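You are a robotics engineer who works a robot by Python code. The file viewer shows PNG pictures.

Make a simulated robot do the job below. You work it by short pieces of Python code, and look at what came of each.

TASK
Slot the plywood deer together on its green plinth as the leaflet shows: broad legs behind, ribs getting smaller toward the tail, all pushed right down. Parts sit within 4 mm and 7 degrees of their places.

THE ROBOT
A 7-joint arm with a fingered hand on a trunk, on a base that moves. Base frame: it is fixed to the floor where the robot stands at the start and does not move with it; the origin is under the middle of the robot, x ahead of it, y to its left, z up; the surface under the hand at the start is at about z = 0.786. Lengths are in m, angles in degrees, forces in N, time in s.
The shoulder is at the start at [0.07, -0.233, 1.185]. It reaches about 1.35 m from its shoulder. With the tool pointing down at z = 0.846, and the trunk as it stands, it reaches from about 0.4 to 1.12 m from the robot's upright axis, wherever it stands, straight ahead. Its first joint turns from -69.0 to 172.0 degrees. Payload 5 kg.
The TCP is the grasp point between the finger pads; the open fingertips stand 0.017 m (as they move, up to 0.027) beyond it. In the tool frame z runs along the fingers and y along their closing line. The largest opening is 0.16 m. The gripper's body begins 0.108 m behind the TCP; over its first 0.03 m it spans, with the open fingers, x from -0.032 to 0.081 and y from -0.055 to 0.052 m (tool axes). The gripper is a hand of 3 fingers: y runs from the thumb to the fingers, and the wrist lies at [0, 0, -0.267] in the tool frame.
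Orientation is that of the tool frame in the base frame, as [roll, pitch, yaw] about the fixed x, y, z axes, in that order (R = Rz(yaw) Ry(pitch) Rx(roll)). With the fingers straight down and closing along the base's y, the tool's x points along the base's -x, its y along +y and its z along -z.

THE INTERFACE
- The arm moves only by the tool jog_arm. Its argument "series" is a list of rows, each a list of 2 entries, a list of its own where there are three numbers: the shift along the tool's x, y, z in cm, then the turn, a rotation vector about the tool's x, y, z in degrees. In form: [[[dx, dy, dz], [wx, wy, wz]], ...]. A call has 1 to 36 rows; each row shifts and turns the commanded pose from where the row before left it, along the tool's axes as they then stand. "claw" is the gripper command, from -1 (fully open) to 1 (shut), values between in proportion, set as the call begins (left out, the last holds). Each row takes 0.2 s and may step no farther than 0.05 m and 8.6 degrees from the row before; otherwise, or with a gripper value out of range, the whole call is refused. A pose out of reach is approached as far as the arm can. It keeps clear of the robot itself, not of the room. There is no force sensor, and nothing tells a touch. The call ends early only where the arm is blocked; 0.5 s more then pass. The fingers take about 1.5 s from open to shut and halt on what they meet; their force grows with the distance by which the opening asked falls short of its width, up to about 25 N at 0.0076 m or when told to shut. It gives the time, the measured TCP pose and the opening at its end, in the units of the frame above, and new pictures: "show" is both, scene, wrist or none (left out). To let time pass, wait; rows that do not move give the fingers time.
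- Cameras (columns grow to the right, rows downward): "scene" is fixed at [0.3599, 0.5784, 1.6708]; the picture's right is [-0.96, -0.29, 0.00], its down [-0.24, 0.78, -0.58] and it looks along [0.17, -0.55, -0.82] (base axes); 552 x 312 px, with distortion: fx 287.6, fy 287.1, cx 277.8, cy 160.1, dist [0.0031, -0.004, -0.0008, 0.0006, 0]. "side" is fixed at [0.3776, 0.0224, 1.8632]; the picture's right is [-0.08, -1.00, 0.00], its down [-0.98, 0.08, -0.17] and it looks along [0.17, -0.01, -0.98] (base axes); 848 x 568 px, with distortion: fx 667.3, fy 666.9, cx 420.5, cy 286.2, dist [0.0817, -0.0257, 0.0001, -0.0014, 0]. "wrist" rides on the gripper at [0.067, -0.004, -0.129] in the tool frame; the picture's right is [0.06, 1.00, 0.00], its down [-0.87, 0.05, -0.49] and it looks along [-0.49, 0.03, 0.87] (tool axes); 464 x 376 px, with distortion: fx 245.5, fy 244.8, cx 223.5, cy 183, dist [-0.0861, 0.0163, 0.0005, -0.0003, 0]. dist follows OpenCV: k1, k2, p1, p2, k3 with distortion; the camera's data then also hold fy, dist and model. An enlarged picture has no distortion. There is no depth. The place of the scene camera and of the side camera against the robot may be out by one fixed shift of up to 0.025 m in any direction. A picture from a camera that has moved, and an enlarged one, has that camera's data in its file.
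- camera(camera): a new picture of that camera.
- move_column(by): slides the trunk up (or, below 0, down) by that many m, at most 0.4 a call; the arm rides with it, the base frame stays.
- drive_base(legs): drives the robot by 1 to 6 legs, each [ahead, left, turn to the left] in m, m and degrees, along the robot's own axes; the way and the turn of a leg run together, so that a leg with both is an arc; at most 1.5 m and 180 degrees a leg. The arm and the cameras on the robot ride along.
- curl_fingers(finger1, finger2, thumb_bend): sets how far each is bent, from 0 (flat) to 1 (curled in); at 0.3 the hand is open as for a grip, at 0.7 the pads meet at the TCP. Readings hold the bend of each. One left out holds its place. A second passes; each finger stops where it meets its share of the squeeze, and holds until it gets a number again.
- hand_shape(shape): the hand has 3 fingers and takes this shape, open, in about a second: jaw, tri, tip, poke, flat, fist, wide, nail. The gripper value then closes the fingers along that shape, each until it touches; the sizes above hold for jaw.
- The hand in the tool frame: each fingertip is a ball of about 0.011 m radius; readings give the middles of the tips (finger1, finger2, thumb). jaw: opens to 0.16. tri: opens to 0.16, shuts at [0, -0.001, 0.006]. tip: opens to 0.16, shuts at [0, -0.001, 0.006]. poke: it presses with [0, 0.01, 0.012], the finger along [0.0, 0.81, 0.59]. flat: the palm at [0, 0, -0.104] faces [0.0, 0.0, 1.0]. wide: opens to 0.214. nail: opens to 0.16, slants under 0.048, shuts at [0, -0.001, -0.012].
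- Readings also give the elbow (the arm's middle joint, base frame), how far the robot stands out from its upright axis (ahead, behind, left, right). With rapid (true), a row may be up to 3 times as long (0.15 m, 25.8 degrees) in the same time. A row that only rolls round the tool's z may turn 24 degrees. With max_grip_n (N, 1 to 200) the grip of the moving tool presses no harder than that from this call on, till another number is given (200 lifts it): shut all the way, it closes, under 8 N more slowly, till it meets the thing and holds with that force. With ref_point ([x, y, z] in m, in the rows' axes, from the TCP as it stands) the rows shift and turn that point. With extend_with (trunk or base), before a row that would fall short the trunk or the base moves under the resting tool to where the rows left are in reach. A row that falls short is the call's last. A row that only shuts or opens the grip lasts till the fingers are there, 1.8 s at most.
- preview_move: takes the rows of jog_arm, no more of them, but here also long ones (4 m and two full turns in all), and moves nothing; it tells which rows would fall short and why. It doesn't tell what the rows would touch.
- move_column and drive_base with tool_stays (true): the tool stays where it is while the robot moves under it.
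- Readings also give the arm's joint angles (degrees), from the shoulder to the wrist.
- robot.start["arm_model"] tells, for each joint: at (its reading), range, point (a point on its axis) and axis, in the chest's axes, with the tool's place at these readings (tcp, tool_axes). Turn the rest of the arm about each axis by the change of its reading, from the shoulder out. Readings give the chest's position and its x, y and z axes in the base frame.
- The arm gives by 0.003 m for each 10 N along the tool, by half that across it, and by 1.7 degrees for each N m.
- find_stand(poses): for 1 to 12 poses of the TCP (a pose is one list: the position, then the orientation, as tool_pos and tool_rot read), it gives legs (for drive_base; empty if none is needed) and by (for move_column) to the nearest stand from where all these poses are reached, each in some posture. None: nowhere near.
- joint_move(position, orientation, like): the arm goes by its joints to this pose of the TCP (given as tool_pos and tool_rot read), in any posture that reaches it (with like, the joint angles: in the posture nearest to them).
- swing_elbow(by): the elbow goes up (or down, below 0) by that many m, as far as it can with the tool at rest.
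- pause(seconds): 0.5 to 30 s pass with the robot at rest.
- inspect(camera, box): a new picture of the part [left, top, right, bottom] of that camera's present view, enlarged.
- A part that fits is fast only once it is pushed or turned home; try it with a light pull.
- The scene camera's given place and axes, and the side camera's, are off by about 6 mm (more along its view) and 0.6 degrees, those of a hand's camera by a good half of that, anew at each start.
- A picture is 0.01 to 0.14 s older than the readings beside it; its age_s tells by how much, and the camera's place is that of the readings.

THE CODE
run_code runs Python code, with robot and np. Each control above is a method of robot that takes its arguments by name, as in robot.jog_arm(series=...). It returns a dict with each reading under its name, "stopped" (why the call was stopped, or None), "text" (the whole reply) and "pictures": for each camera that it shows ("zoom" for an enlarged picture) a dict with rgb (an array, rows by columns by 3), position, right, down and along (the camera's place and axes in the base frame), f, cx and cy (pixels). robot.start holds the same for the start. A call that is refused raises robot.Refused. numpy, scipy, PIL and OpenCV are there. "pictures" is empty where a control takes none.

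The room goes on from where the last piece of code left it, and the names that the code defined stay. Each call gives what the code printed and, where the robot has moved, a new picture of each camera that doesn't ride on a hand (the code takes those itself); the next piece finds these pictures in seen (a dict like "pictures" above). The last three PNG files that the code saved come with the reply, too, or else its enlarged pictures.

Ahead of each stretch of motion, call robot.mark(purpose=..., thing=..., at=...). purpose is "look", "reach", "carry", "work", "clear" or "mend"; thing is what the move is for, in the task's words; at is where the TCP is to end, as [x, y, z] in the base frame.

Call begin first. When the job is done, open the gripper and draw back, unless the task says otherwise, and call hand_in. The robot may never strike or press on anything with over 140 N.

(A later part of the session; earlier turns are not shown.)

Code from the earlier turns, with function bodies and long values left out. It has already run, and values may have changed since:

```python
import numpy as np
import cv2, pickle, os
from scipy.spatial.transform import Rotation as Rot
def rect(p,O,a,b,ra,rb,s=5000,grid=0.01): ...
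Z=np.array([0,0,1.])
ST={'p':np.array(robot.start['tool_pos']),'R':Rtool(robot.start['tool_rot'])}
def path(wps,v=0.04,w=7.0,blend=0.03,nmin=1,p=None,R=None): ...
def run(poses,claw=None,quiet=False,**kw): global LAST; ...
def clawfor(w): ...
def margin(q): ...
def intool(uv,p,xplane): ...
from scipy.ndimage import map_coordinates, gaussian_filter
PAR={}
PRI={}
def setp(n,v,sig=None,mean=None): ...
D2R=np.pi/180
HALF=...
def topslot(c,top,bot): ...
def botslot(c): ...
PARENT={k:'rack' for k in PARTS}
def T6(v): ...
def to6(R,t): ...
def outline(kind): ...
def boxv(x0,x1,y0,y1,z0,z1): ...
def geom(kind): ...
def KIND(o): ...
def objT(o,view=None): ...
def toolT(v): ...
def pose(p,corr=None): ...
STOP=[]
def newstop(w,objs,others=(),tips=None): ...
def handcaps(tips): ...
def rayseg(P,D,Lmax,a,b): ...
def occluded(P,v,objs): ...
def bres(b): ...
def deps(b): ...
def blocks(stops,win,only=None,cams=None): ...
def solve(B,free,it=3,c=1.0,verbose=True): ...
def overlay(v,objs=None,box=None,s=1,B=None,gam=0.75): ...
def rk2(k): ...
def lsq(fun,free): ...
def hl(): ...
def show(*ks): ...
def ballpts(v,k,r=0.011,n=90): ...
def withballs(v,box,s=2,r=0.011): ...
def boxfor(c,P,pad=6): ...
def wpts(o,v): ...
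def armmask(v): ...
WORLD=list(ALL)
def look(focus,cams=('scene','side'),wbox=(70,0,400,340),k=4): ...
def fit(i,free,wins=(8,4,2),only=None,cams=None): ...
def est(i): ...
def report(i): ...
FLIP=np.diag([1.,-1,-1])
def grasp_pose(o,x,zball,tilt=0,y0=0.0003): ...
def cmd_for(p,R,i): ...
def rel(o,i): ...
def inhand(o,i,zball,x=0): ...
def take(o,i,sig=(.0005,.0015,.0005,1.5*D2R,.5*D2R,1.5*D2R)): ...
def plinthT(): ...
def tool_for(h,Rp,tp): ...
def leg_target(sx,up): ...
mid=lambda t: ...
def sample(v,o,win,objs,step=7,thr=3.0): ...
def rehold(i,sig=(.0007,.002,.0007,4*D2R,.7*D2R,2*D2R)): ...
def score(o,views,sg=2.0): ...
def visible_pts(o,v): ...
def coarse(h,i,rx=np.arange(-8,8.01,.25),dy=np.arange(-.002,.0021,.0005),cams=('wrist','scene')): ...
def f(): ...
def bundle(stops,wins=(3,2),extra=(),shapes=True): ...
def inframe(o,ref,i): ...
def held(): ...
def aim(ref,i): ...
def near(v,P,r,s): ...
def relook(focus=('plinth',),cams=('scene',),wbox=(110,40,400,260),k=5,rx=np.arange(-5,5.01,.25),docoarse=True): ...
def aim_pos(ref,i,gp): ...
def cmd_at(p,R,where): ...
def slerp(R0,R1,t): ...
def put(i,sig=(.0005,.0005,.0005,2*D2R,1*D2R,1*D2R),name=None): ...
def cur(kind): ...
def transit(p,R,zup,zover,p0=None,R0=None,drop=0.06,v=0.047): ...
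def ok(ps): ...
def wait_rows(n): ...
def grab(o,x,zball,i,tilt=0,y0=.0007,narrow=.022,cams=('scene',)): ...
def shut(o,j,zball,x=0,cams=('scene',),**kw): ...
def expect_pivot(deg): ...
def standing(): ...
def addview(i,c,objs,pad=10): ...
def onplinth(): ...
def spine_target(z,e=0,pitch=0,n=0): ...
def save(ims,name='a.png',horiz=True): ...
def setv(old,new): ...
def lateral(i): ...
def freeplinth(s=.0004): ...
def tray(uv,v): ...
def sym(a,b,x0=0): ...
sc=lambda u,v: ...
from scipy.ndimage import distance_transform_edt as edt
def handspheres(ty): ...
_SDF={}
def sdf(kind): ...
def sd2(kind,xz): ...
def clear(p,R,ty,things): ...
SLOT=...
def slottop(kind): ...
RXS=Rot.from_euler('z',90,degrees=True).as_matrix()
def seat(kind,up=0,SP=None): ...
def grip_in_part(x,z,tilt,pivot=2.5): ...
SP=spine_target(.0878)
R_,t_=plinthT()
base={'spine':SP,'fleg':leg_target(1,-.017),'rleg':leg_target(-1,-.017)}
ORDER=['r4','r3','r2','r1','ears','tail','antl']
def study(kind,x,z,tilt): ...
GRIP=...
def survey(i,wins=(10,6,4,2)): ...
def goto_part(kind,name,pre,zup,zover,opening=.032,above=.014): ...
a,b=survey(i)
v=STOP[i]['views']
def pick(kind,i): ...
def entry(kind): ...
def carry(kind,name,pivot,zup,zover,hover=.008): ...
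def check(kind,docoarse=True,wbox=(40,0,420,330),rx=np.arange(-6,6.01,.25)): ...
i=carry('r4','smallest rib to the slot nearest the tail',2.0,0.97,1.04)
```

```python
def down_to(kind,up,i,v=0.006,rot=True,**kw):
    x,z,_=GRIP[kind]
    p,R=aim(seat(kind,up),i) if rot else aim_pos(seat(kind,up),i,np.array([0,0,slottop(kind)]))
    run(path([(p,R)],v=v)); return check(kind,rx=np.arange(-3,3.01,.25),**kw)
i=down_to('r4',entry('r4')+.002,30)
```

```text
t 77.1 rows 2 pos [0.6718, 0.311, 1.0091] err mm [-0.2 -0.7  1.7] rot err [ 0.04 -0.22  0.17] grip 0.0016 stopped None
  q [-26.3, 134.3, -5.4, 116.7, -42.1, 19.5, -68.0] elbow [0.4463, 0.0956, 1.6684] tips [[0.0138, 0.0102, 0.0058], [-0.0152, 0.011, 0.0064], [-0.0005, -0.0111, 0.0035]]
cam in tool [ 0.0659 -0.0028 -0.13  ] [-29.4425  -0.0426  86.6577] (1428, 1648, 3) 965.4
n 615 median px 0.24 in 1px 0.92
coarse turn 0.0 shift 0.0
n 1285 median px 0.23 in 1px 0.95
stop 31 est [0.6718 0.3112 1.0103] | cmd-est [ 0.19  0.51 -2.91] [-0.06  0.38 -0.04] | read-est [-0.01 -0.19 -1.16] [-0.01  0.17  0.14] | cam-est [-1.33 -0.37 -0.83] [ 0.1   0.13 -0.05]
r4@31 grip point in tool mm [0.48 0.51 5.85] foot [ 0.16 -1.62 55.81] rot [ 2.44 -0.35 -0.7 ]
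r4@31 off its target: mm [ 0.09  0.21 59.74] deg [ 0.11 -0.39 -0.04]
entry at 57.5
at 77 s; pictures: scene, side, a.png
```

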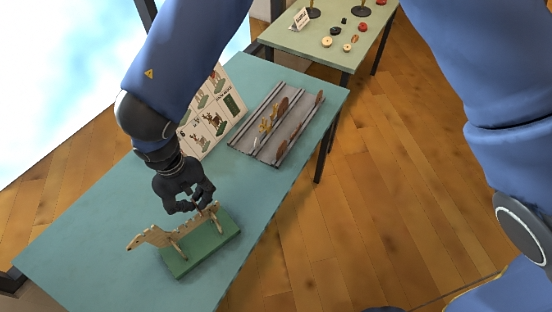

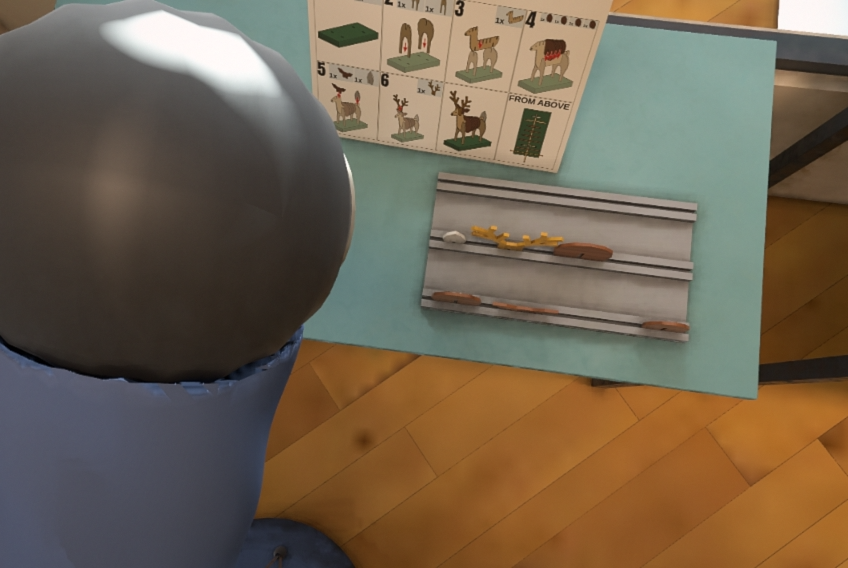

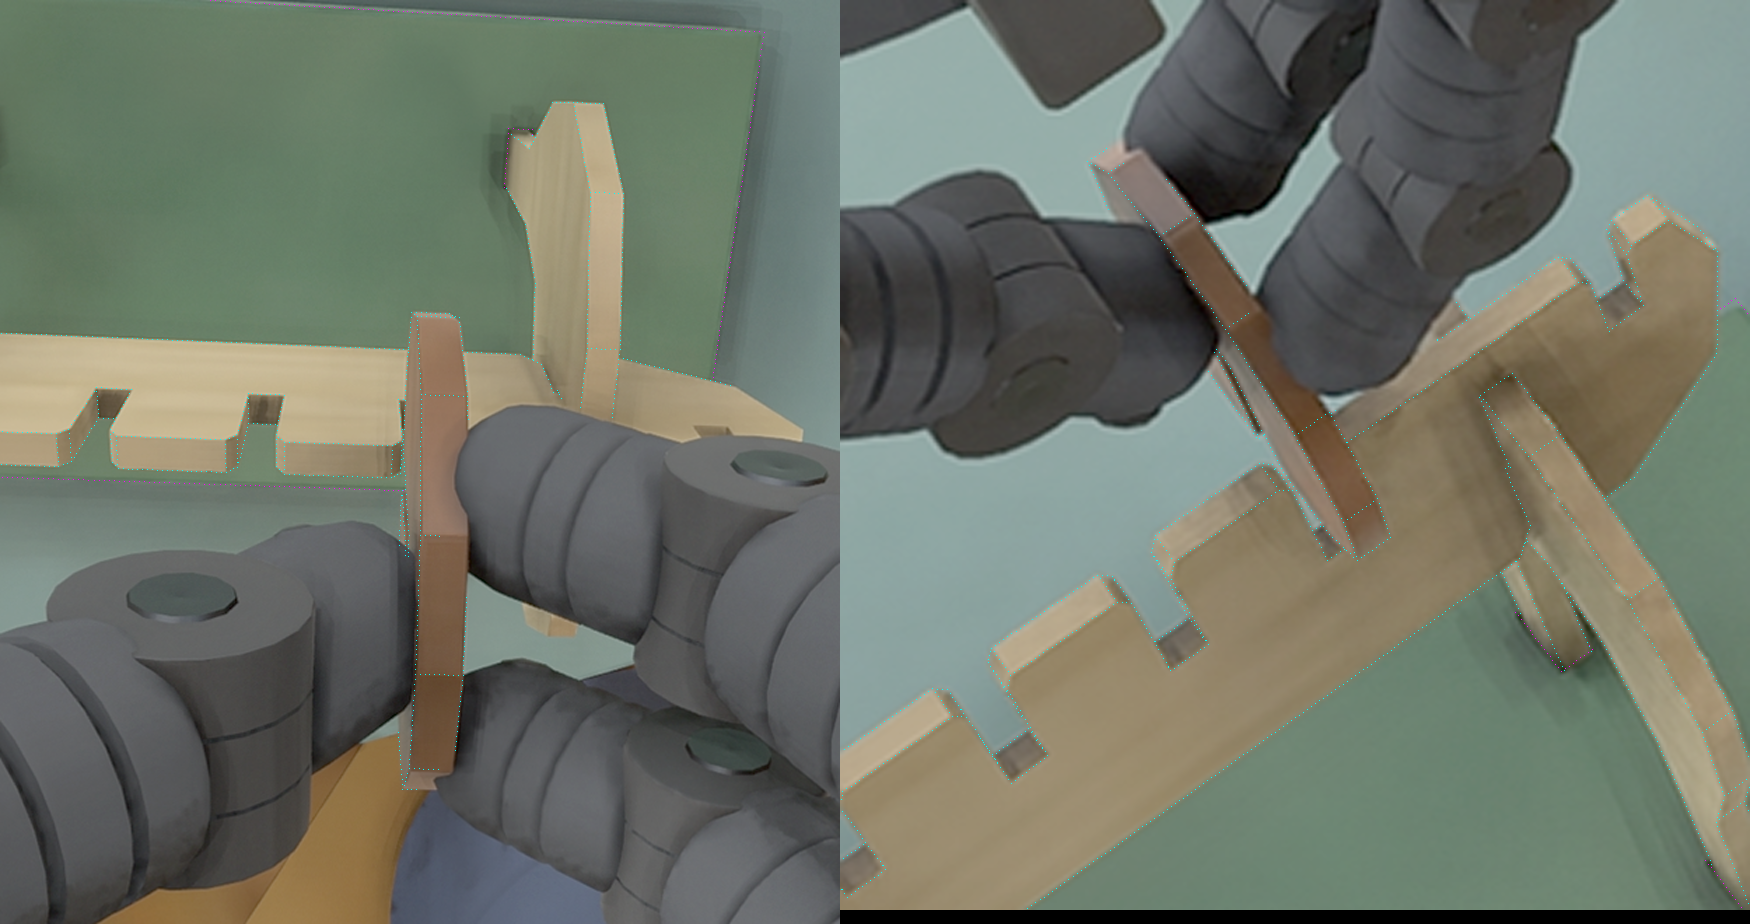

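```python
i=down_to('r4',.0265,31,v=.009,rot=False)
```

```text
t 78.6 rows 6 pos [0.672, 0.3111, 0.9768] err mm [ 0.  -0.4  2.7] rot err [ 0.1  -0.13  0.17] grip 0.0016 stopped None
  q [-29.9, 133.2, -4.6, 116.1, -40.8, 17.1, -67.9] elbow [0.4665, 0.0967, 1.6449] tips [[0.0138, 0.0102, 0.0058], [-0.0152, 0.011, 0.0064], [-0.0005, -0.0111, 0.0035]]
cam in tool [ 0.0666 -0.0041 -0.1298] [-29.5057  -0.0274  86.4514] (1428, 1648, 3) 965.4
n 581 median px 0.27 in 1px 0.93
coarse turn 0.0 shift 0.0
n 1197 median px 0.27 in 1px 0.95
stop 32 est [0.6722 0.3113 0.9772] | cmd-est [-0.25  0.22 -3.1 ] [-0.16  0.11 -0.1 ] | read-est [-0.22 -0.16 -0.41] [-0.06 -0.03  0.08] | cam-est [-0.5   0.12 -0.18] [0.07 0.01 0.09]
r4@32 grip point in tool mm [0.49 0.52 5.97] foot [ 0.14 -1.66 55.92] rot [ 2.49 -0.38 -0.66]
r4@32 off its target: mm [ 0.12  0.51 26.57] deg [ 0.1  -0.07 -0.01]
entry at 57.5
at 79 s; pictures: scene, side, a.png
```

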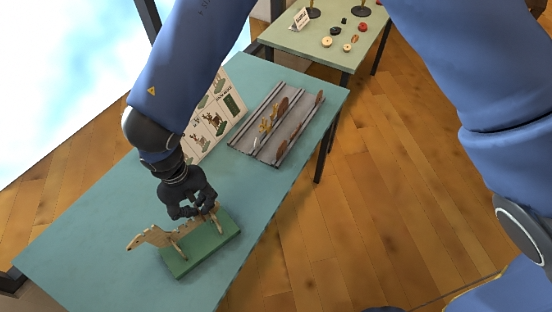

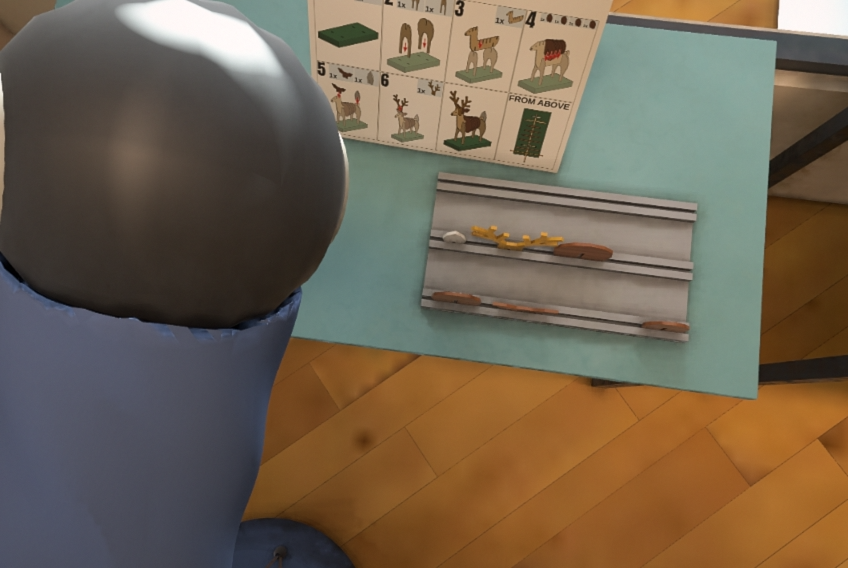

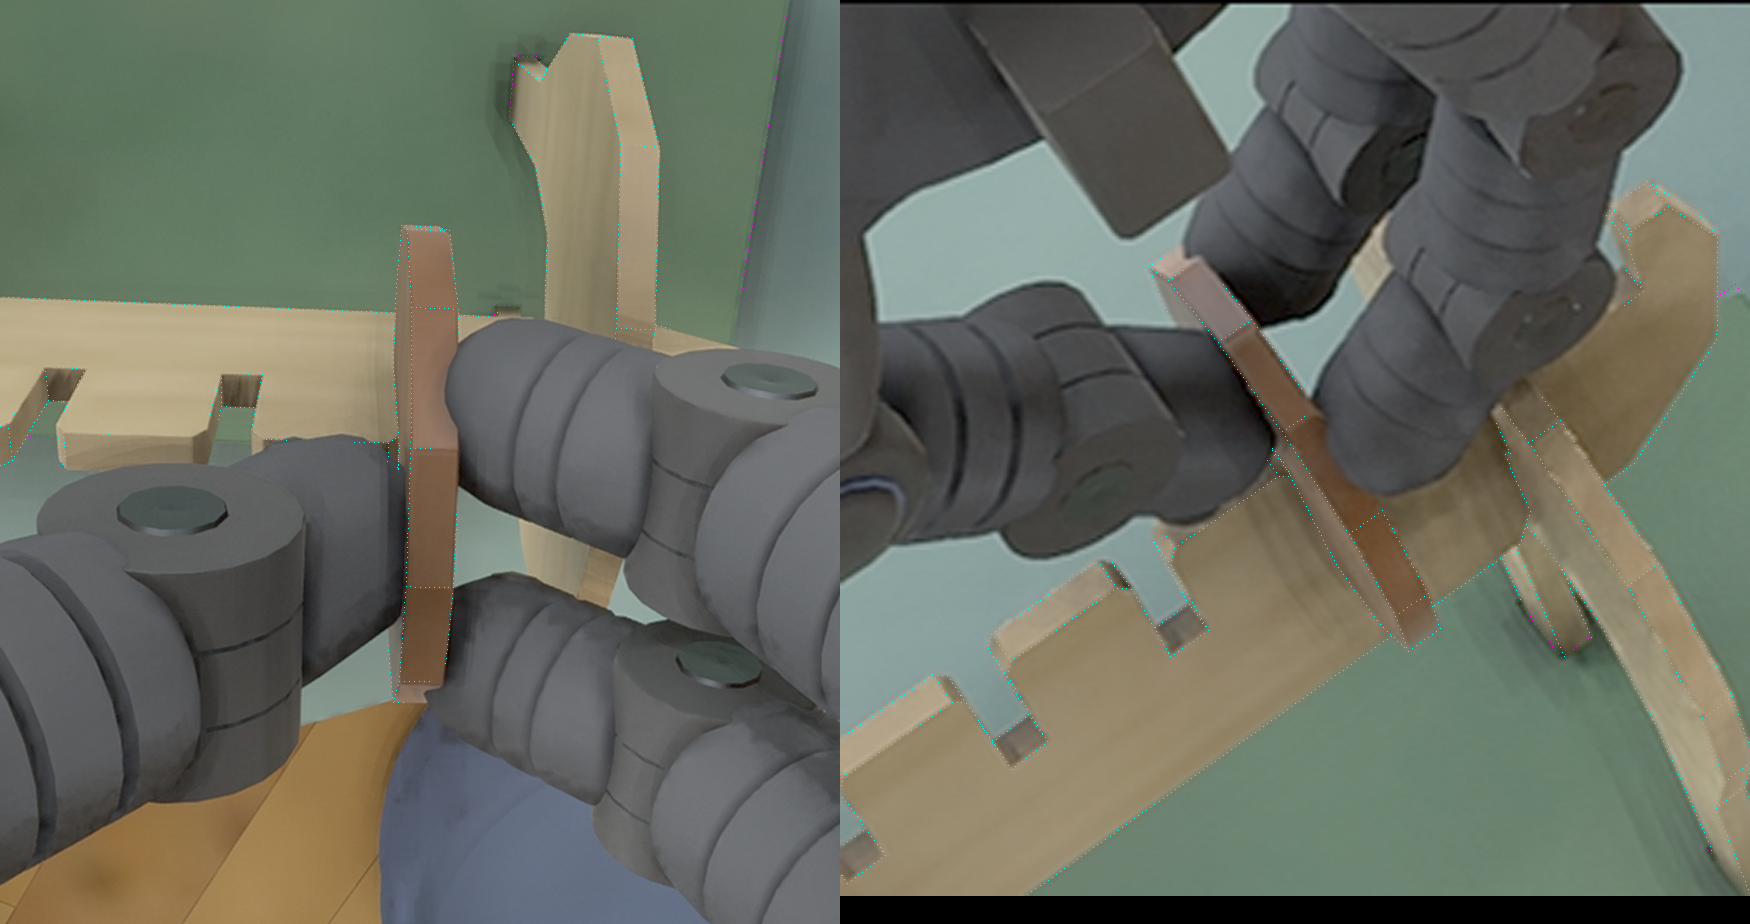

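```python
def things(i,skip=()):
    v=STOP[i]['views'][0]; return {KIND(o):objT(o,v) for o in standing() if KIND(o) not in skip}
i=down_to('r4',.016,32,v=.006,rot=False)
Re,te=est(i); print(clear(te,Re,.0105,things(i))[:3])
def let_go(kind,i,opening=.021):
    n=put(i,sig=(.0006,.0006,.003,2*D2R,2*D2R,2*D2R)); run([],claw=clawfor(opening))
    j=look(['plinth']+standing(),cams=('scene',),wbox=(40,0,420,330),k=4); stat=[o for o in ['plinth']+standing() if o!=n]
    fit(j,['adj%d'%j],wins=(10,6,3),only=stat,cams=('wrist',))
    views=STOP[j]['views']; Rp,tp=plinthT(); best=(-1,); tab=[]
    for up in np.arange(-.001,.021,.001):
        Rs,ts=seat(kind,up); PAR[n]=to6(Rp.T@Rs,Rp.T@(ts-tp))
        if not tab:
            for v in views: visible_pts(n,v)
        s=score(n,views); tab.append(round(s))
        if s>best[0]: best=(s,up,PAR[n].copy())
    print('height search',best[1],tab); PAR[n]=best[2]; PRI[n]=(best[2].copy(),PRI[n][1])
    fit(j,['adj%d'%j,n],wins=(8,5,3,2)); report(j); inframe(n,seat(kind),j)
    P=seat(kind)[1]+Z*.04; save([near(views[0],P,(300,330),1.4),near(views[1],P,(130,130),3.5)],'b.png'); return j
t,M=None,None
Rh,th=objT(held(),STOP[i]['views'][0]); d=seat('r4')[0].T@(th-seat('r4')[1])
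if d[2]<.019 and np.abs(d[:2]).max()<.0012: j=let_go('r4',i)
```

```text
t 79.4 rows 2 pos [0.6707, 0.3117, 0.9688] err mm [-1.   0.6  5.3] rot err [ 0.26 -0.24  0.08] grip 0.0016 stopped None
  q [-30.9, 132.8, -4.3, 116.0, -40.4, 16.3, -67.9] elbow [0.4717, 0.1028, 1.6419] tips [[0.0138, 0.0102, 0.0058], [-0.0152, 0.011, 0.0064], [0.0006, -0.0094, 0.0043]]
cam in tool [ 0.067  -0.0043 -0.1291] [-29.4172   0.0311  86.4052] (1428, 1648, 3) 965.4
n 558 median px 0.41 in 1px 0.84
coarse turn -0.25 shift 0.0
n 1102 median px 0.42 in 1px 0.85
stop 33 est [0.6716 0.3114 0.9689] | cmd-est [ 0.04 -0.31 -5.35] [-0.22  0.38 -0.14] | read-est [-0.91  0.26 -0.1 ] [ 0.04  0.13 -0.07] | cam-est [-0.71  0.26 -0.69] [ 0.08  0.12 -0.  ]
r4@33 grip point in tool mm [0.58 0.7  5.68] foot [ 0.22 -1.35 55.64] rot [ 2.35 -0.41 -0.45]
r4@33 off its target: mm [-0.23  0.25 18.55] deg [ 0.17 -0.24 -0.18]
entry at 57.5
[(2.9, 'spine', 'thnail'), (14.5, 'rleg', 'f2nail'), (53.2, 'fleg', 'thL1')]
t 80.9 rows 1 pos [0.6722, 0.3098, 0.9663] err mm [ 0.5 -1.3  2.8] rot err [ 0.32 -0.16  0.08] grip 0.0256 stopped None
  q [-31.0, 132.7, -4.4, 115.9, -40.4, 16.2, -67.9] elbow [0.4711, 0.1003, 1.6402] tips [[0.015, 0.0197, 0.0062], [-0.0151, 0.0204, 0.0061], [0.0003, -0.0264, 0.0046]]
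cam in tool [ 0.0663 -0.0046 -0.1288] [-29.3708  -0.0378  86.5719] (1428, 1648, 3) 965.4
n 288 median px 0.65 in 1px 0.65
height search 0.019 [423, 430, 446, 453, 444, 452, 453, 455, 460, 465, 479, 488, 498, 510, 511, 517, 523, 522, 522, 539, 550, 543]
n 603 median px 0.5 in 1px 0.74
stop 34 est [0.6719 0.3108 0.9668] | cmd-est [-0.26  0.29 -3.29] [ 0.02  0.62 -0.18] | read-est [ 0.29 -1.04 -0.53] [ 0.33  0.46 -0.11] | cam-est [ 0.36 -0.17 -1.48] [ 0.41  0.37 -0.2 ]
r4@p33 off its target: mm [ 0.16 -1.6  19.94] deg [-1.73  1.68  0.13]
at 81 s; pictures: scene, side, a.png, b.png
```

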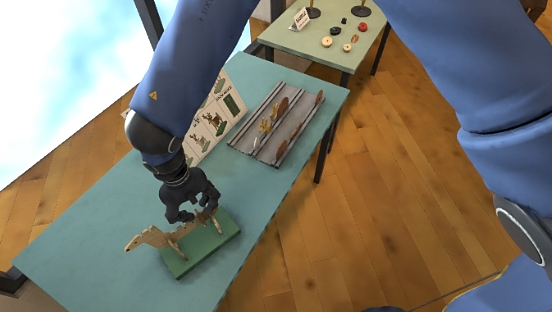

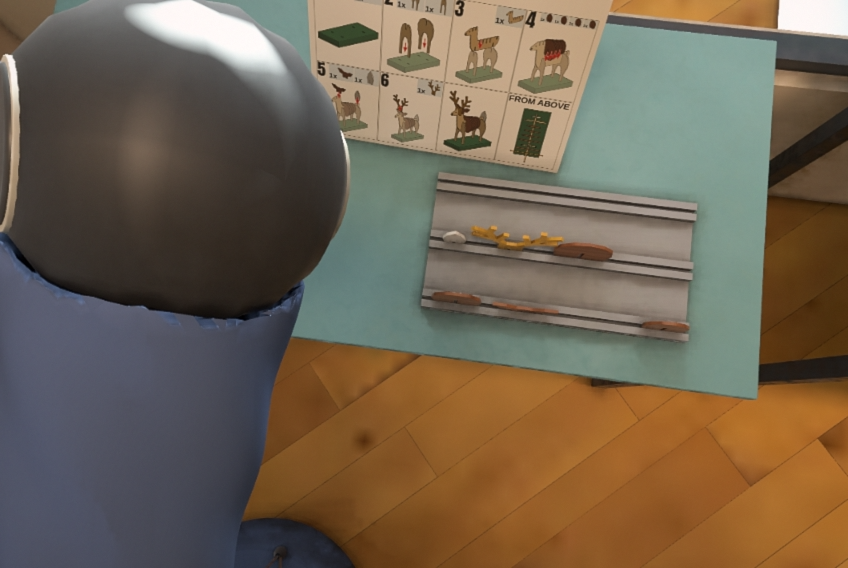

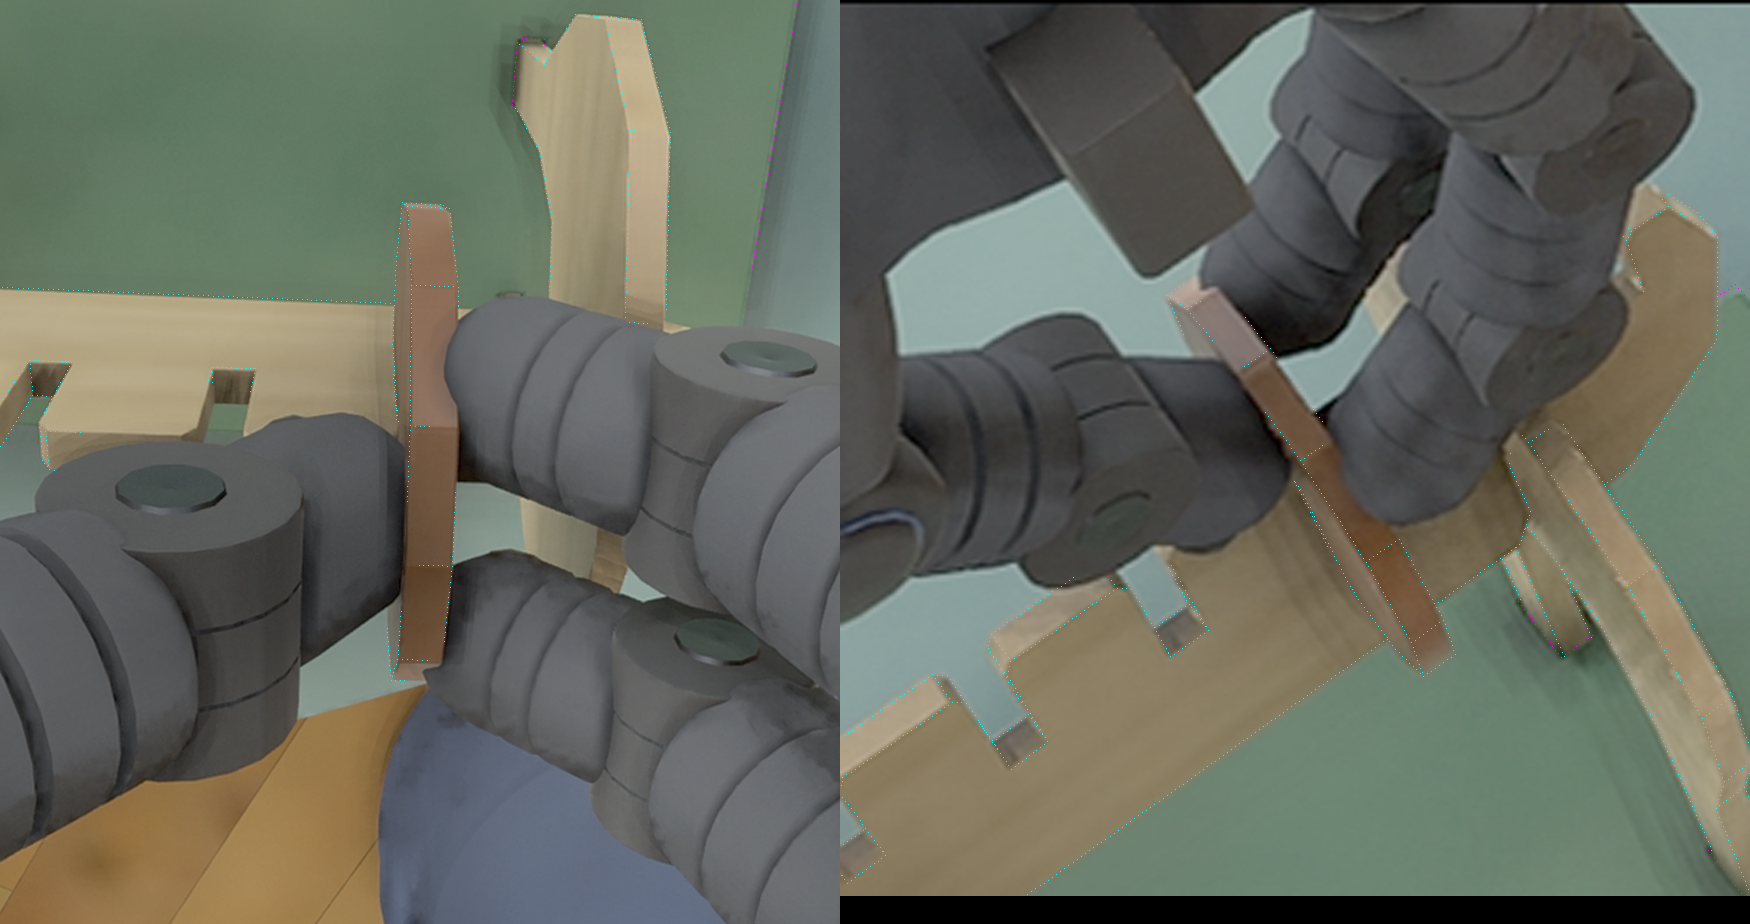

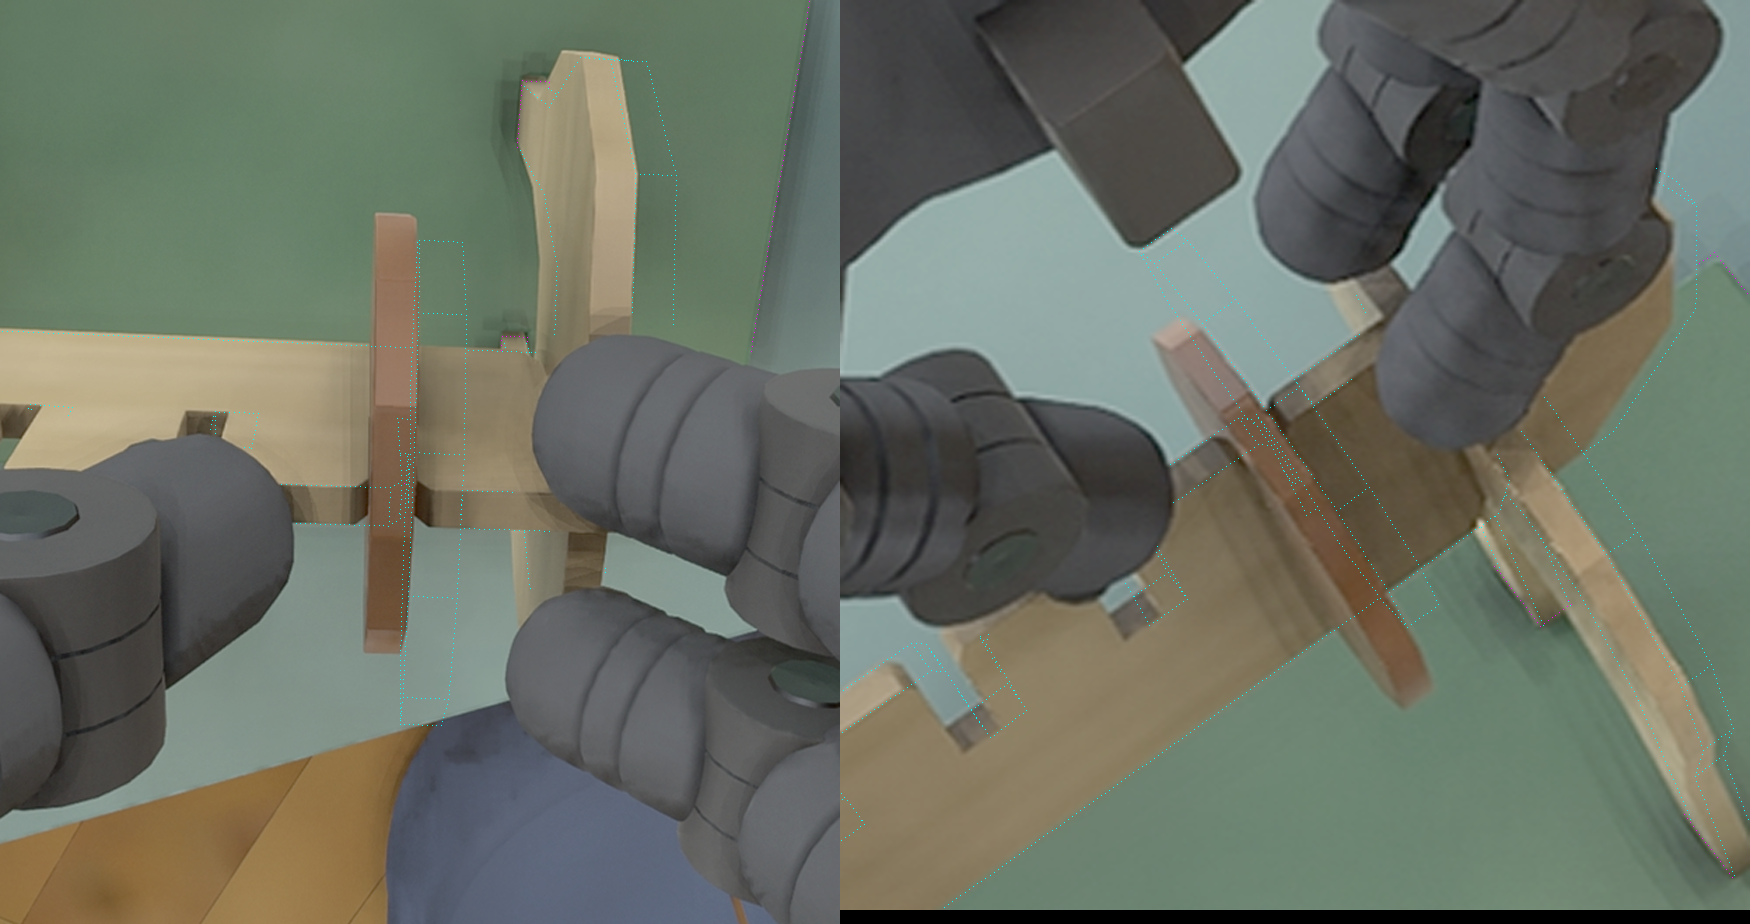

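```python
def nominal(o,sway=0,up=0):
    k=KIND(o)
    if k in('fleg','rleg'): return np.array([.062*(1 if k=='fleg' else -1),.0003,-.0171,-sway/.127,0,-np.pi/2])
    if k=='spine': return np.array([sway,.0003,.0878,0,0,-np.pi])
    Rs,ts=seat(k,up,T6(nominal('spine',sway))); return to6(Rs,ts)
def reseat(j,new=None,ups=np.arange(-.001,.021,.001),sways=np.arange(-.005,.0051,.0005),views=None):
    """search the body's sway, then the new part's height, and refine everything standing"""
    views=views or STOP[j]['views']; ad='adj%d'%j; PAR[ad]=np.zeros(6); fit(j,[ad],wins=(10,6,3),only=['plinth'],cams=('wrist',))
    old=[o for o in standing() if o!=new]; tab=[]
    for o in standing(): PAR[o]=nominal(o)
    for o in standing():
        for v in views: visible_pts(o,v)
    for s_ in sways:
        for o in old: PAR[o]=nominal(o,s_)
        tab.append(sum(score(o,views,1.5) for o in old))
    sw=sways[int(np.argmax(tab))]; print('sway mm',round(sw*1000,1))
    for o in standing(): PAR[o]=nominal(o,sw)
    if new:
        tab=[]
        for u in ups: PAR[new]=nominal(new,sw,u); tab.append(score(new,views,1.5))
        u=ups[int(np.argmax(tab))]; PAR[new]=nominal(new,sw,u); print('height mm',round(u*1000,1),np.round(tab).astype(int).tolist())
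    for o in standing(): PRI[o]=(PAR[o].copy(),np.array([.001,.0005,.001 if o==new else .0002,1.5*D2R,1*D2R,1.5*D2R]))
    fit(j,[ad]+standing(),wins=(8,5,3,2)); report(j); onplinth()
    if new: inframe(new,seat(KIND(new)),j)
j=34; n=cur('r4'); reseat(j,n)
Re,te=est(j); print(clear(te,Re,.0264,things(j))[:3],clear(te,Re,.020,things(j))[:3])
views=STOP[j]['views']; P=seat('r4')[1]+Z*.04; save([near(views[0],P,(300,330),1.4),near(views[1],P,(130,130),3.5)],'b.png')
ims=[]
for k in(32,33,34):
    v=STOP[k]['views'][1]; Rs,ts=spine_target(.0878); ims.append(rect(v,ts,Rs[:,0],Z,(-.005,.055),(.03,.10),s=10000,grid=.005))
save(ims)
```

```text
n 90 median px 1.12 in 1px 0.48
sway mm 4.0
height mm 3.0 [1252, 1285, 1307, 1330, 1349, 1322, 1291, 1258, 1232, 1199, 1173, 1144, 1124, 1092, 1047, 1004, 967, 958, 966, 957, 968, 957]
n 991 median px 0.32 in 1px 0.84
stop 34 est [0.6723 0.3104 0.9648] | cmd-est [-0.63  0.72 -1.29] [-0.14  0.32 -0.25] | read-est [-0.08 -0.6   1.47] [ 0.18  0.16 -0.17] | cam-est [-0.01  0.27  0.52] [ 0.26  0.07 -0.27]
   fleg@p11 [ 62.01  -0.6  -16.83] [ -1.85  -0.49 -90.03]
   rleg@p19 [-62.36  -0.24 -17.26] [ -2.02   0.23 -89.87]
   r4@p33 [-32.2   -1.22  90.96] [ -0.35  -2.55 -90.03]
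   spine@p26 [ 3.62  0.03 87.42] [  -0.08   -0.28 -180.2 ]
r4@p33 off its target: mm [1.37 0.17 3.77] deg [-0.06 -2.63  0.15]
[(-2.3, 'spine', 'thnail'), (6.3, 'rleg', 'f2nail'), (9.0, 'r4', 'thL0tip')] [(-1.0, 'spine', 'thnail'), (2.5, 'r4', 'thL0tip'), (5.5, 'rleg', 'f2nail')]
at 81 s; pictures: b.png, a.png
```

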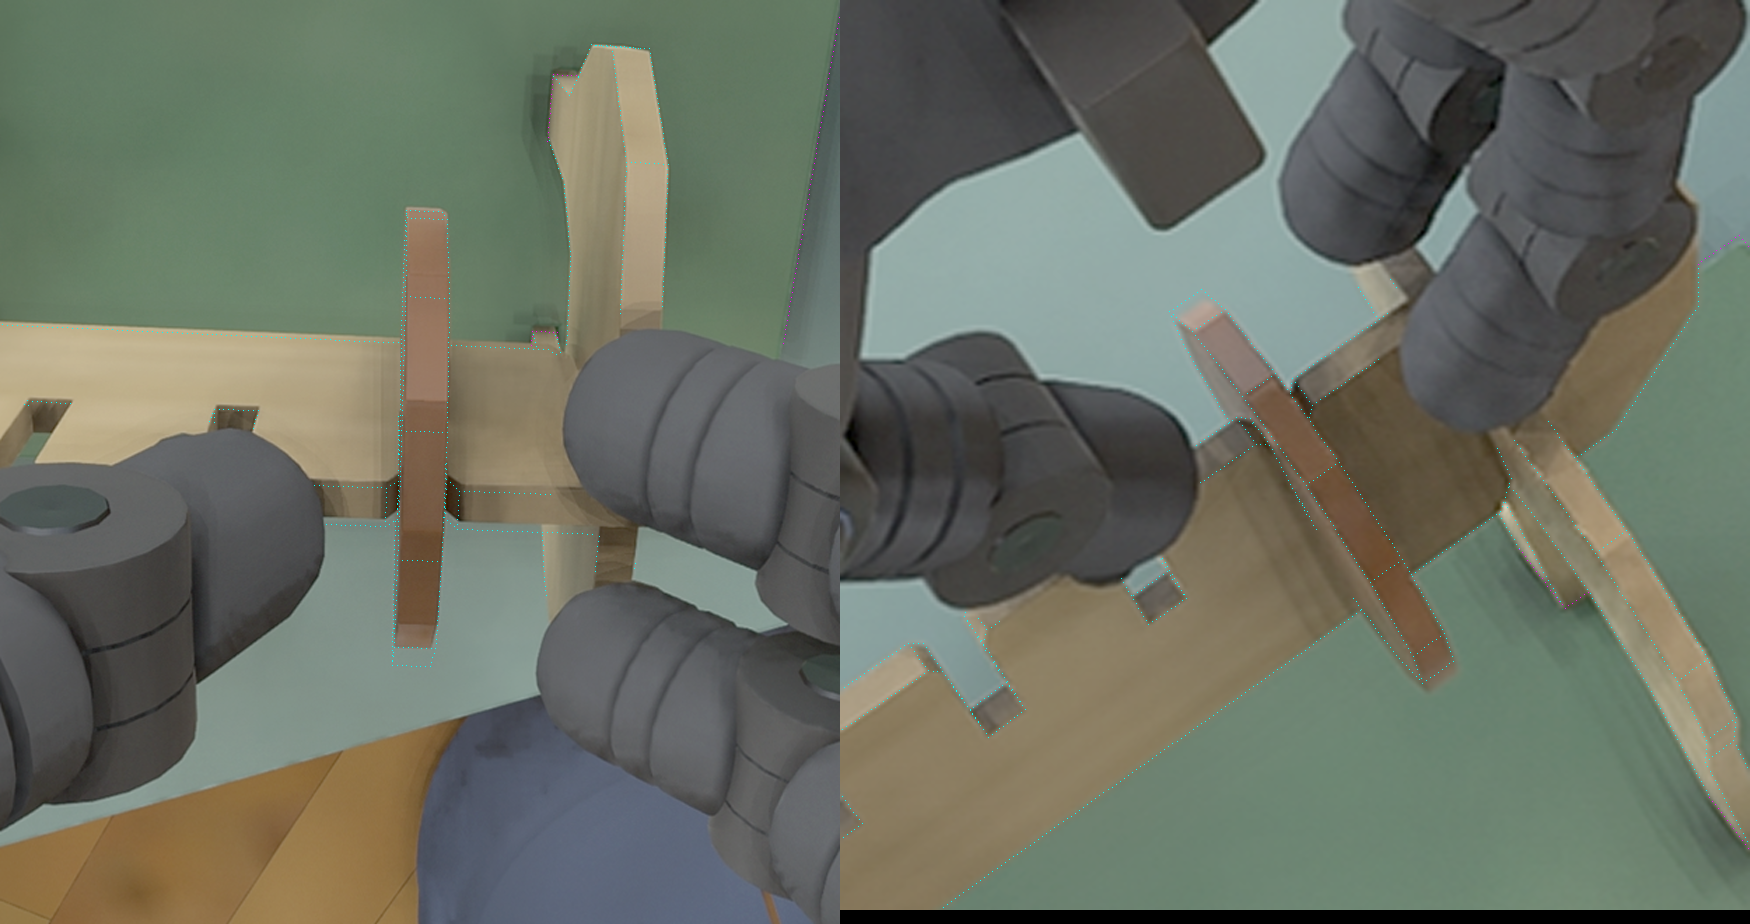

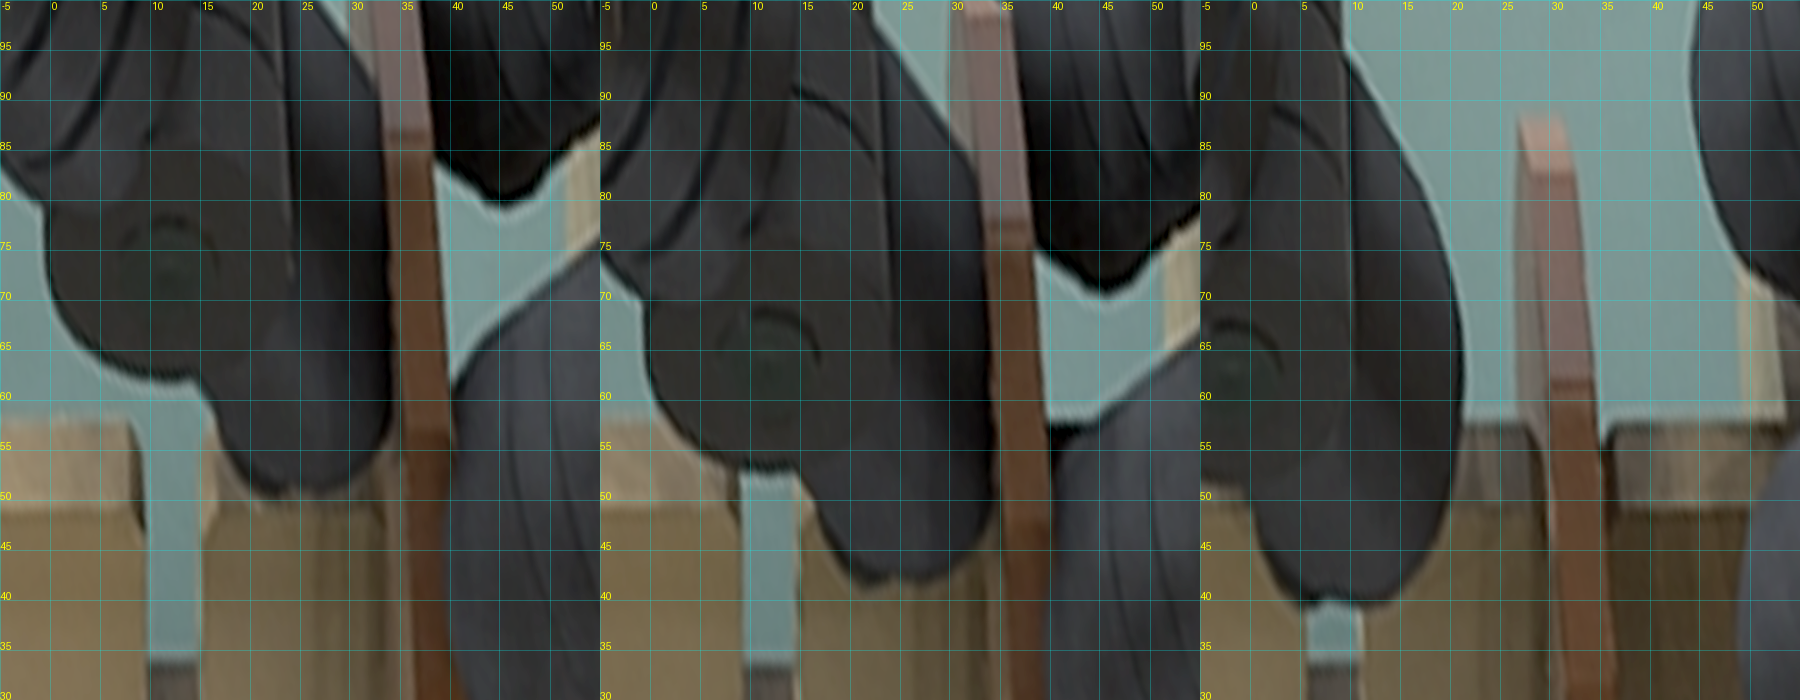

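```python
_hs0=handspheres
def handspheres(ty):
    S,N=_hs0(ty); keep=[k for k,n in enumerate(N) if 'nail' not in n]; S=list(S[keep]); N=[N[k] for k in keep]
    for nm,x,y,z in[('f1',.015,ty-.0005,.0214),('f2',-.015,ty-.0005,.0214),('th',0,-ty-.004,.0197)]:
        for dx in np.linspace(-.0045,.0045,5):
            for a in(0,.003,.006):
                S.append([x+dx,y+(a*1.2 if y>0 else -a*.7),z-.0015-a*(.8 if y>0 else 1),.0015]); N.append(nm+'nail')
    return np.array(S),N
def nailpt(ty): return np.array([0,-ty-.004,.0197])
def top_of(kind,x): 
    z=np.arange(.14,0,-.0001); d=sd2(kind,np.c_[np.full(len(z),x),z]); return z[np.argmax(d<0)]
Rs,ts=seat('r4',0,spine_target(.0878,.002)); tgt=ts+Z*(top_of('r4',0)+.006)
Re,te=est(34); p=ST['p']+(tgt-(te+Re@nailpt(.020))); print((p-ST['p'])*1000)
robot.mark(purpose='work',thing='press the smallest rib home',at=[float(a) for a in p-Z*.008])
run(path([(np.r_[ST['p'][:2],p[2]],None),(p,None)],v=.012,blend=.005))
j=look(['plinth']+standing(),cams=('scene',),wbox=(40,0,420,330),k=4)
def reseat(j,new=None,ups=np.arange(-.001,.021,.001),sways=np.arange(-.005,.0051,.0005)):
    """search the body's sway and the new part's height in the scene picture, then refine everything with all views"""
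    allv=STOP[j]['views']; views=[v for v in allv if v['cam']!='wrist']; ad='adj%d'%j; PAR[ad]=np.zeros(6)
    old=[o for o in standing() if o!=new]; tab=[]
    for o in standing(): PAR[o]=nominal(o)
    for o in standing():
        for v in allv: visible_pts(o,v)
    for s_ in sways:
        for o in old: PAR[o]=nominal(o,s_)
        tab.append(sum(score(o,views,1.0) for o in old))
    sw=sways[int(np.argmax(tab))]; print('sway mm',round(sw*1000,1))
    for o in standing(): PAR[o]=nominal(o,sw); PRI[o]=(PAR[o].copy(),np.array([.0007,.0004,.0002,1.5*D2R,.5*D2R,1.5*D2R]))
    fit(j,[ad],wins=(12,8,5),only=old+['plinth'],cams=('wrist',)); fit(j,[ad]+old,wins=(5,3),only=old+['plinth'])
    if new:
        tab=[]; Rp,tp=plinthT(); f=lambda u:to6(Rp.T@seat(KIND(new),u)[0],Rp.T@(seat(KIND(new),u)[1]-tp))
        for u in ups: PAR[new]=f(u); tab.append(score(new,allv,1.5))
        u=ups[int(np.argmax(tab))]; PAR[new]=f(u); print('height mm',round(u*1000,1),np.round(tab).astype(int).tolist())
        PRI[new]=(PAR[new].copy(),np.array([.0007,.0005,.001,1.5*D2R,1*D2R,1.5*D2R]))
    fit(j,[ad]+standing(),wins=(6,4,2)); report(j); onplinth()
    if new: inframe(new,seat(KIND(new)),j)
def view2(j,kind,name='a.png'):
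    views=STOP[j]['views']; P=seat(kind)[1]+Z*(slottop(kind)+.01); save([near(views[0],P,(300,330),1.4),near(views[1],P,(130,130),3.5)],name)
reseat(j,cur('r4')); view2(j,'r4')
```

```text
[-11.7448 -18.2985  17.975 ]
t 82.3 rows 5 pos [0.6605, 0.2927, 0.9836] err mm [ 0.6 -0.1  2.1] rot err [ 0.18 -0.19  0.08] grip 0.0213 stopped None
  q [-26.7, 132.2, -7.2, 117.7, -41.4, 16.6, -69.1] elbow [0.4548, 0.0811, 1.6523] tips [[0.015, 0.0197, 0.0062], [-0.0151, 0.0204, 0.0061], [-0.0001, -0.0229, 0.0051]]
cam in tool [ 0.0667 -0.0056 -0.1294] [-29.4603   0.0901  86.4319] (1428, 1648, 3) 965.4
sway mm -0.0
n 673 median px 0.38 in 1px 0.89
n 1187 median px 0.24 in 1px 0.94
height mm 3.0 [681, 729, 756, 769, 773, 763, 746, 719, 688, 665, 639, 604, 576, 558, 532, 503, 485, 471, 450, 438, 430, 416]
n 1277 median px 0.25 in 1px 0.95
stop 35 est [0.6616 0.2934 0.9838] | cmd-est [-1.71 -0.53 -2.23] [-0.21  0.2  -0.15] | read-est [-1.12 -0.66 -0.15] [-0.03  0.02 -0.07] | cam-est [-0.58  0.52 -0.48] [-0.02  0.07 -0.04]
   fleg@p11 [ 61.89   0.02 -17.14] [ -0.    -0.02 -90.09]
   rleg@p19 [-62.17   0.46 -17.08] [ -0.01   0.15 -90.04]
   r4@p33 [-36.12   0.86  89.67] [ -0.05   1.11 -90.05]
   spine@p26 [-0.28  0.32 87.94] [  -0.01   -0.12 -180.12]
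r4@p33 off its target: mm [-0.46  0.16  2.05] deg [0.08 1.1  0.07]
at 82 s; pictures: scene, side, a.png
```

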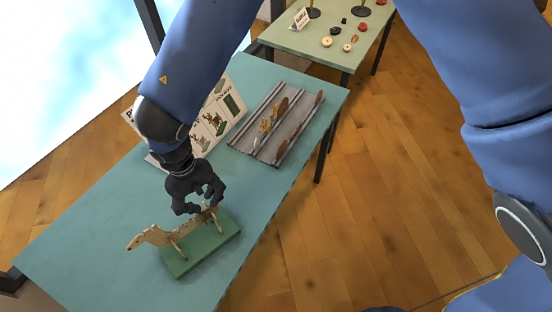

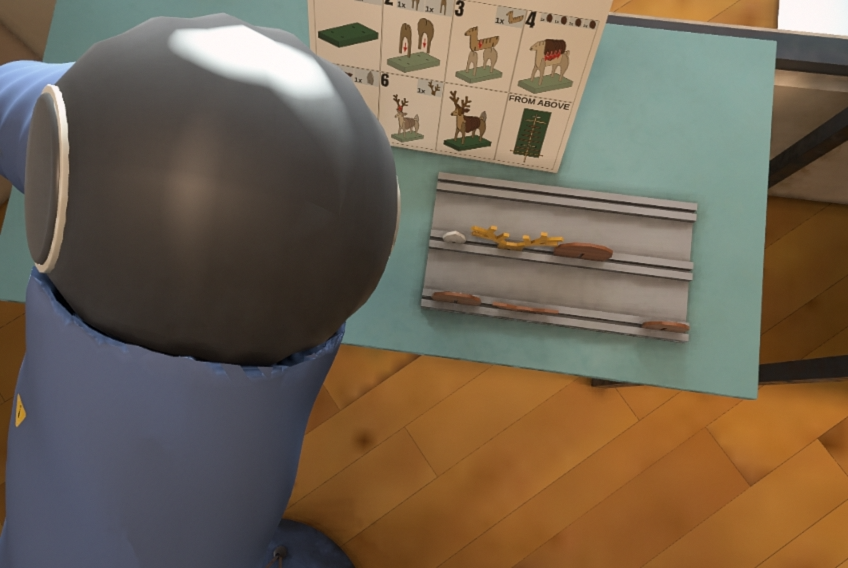

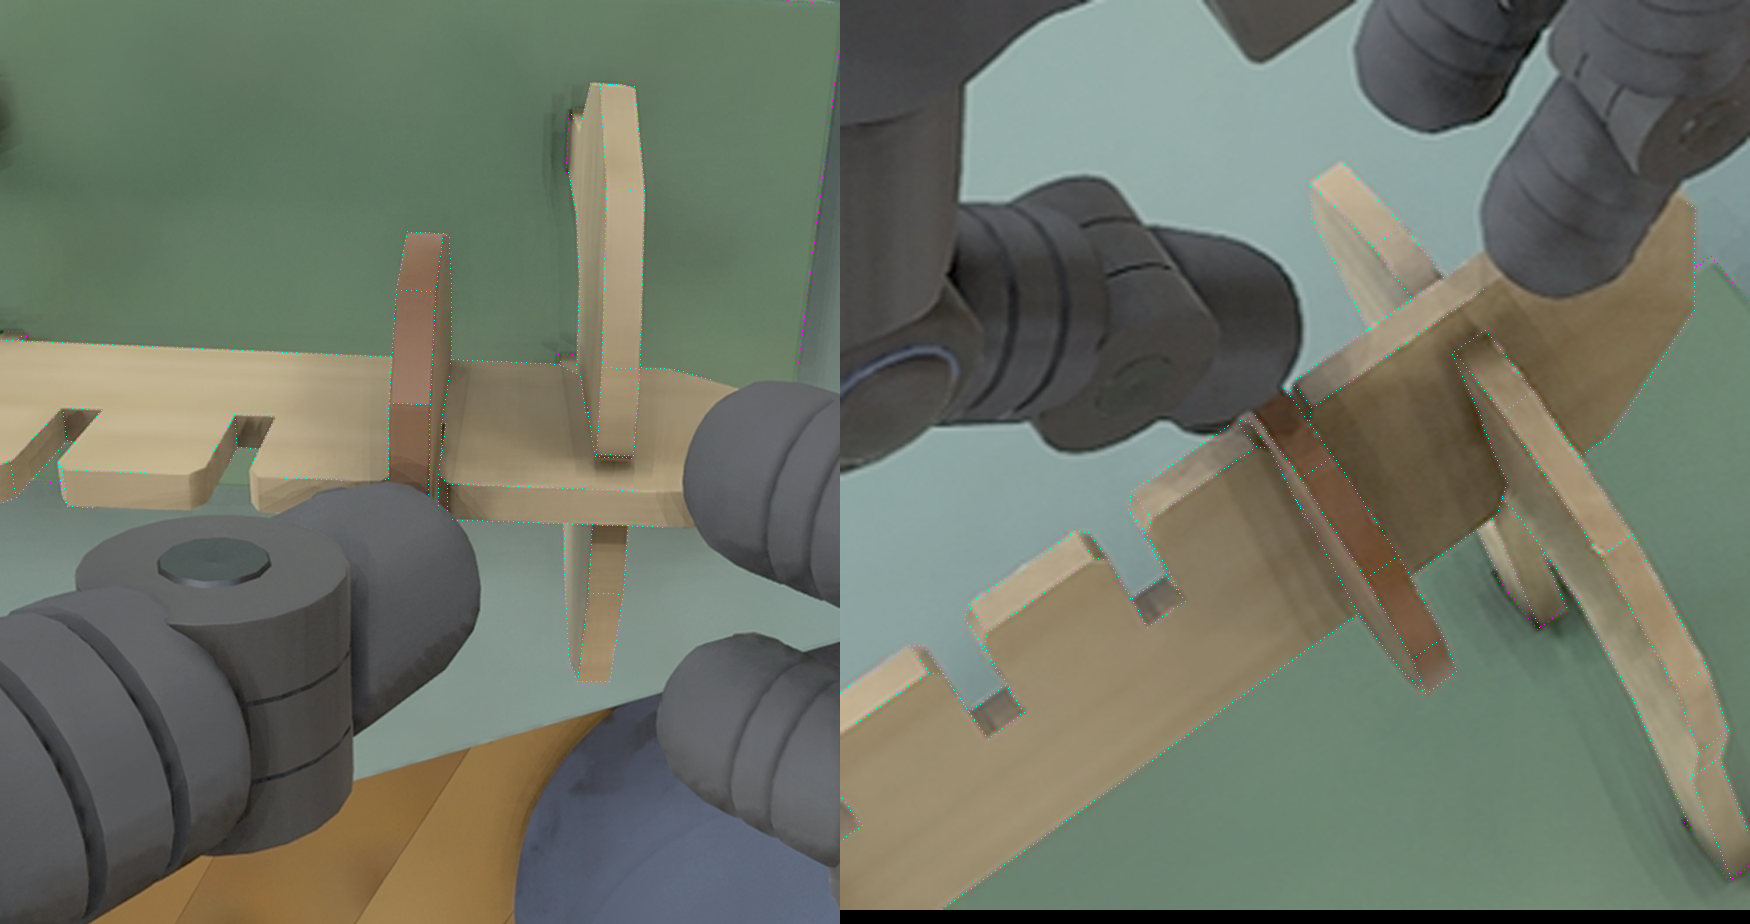

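```python
def nailview(j,kind,name='c.png'):
    v=STOP[j]['views'][1]; Rs,ts=objT(cur('spine')); Re,te=est(j); ty=-STOP[j]['tips'][2][1]; q=Rs.T@(te+Re@nailpt(ty)-ts); x=SLOT[kind][0]
    print('nail in body frame',np.round(q*1000,1),'slot x',x*1000)
    im=rect(v,ts+Rs[:,1]*q[1],Rs[:,0],Z,(x-.03,x+.03),(q[2]-.035,q[2]+.025),s=10000,grid=.005); im.save(name)
nailview(35,'r4')
```

```text
nail in body frame [29.3  0.6 67.7] slot x 36.0
at 82 s; pictures: c.png
```

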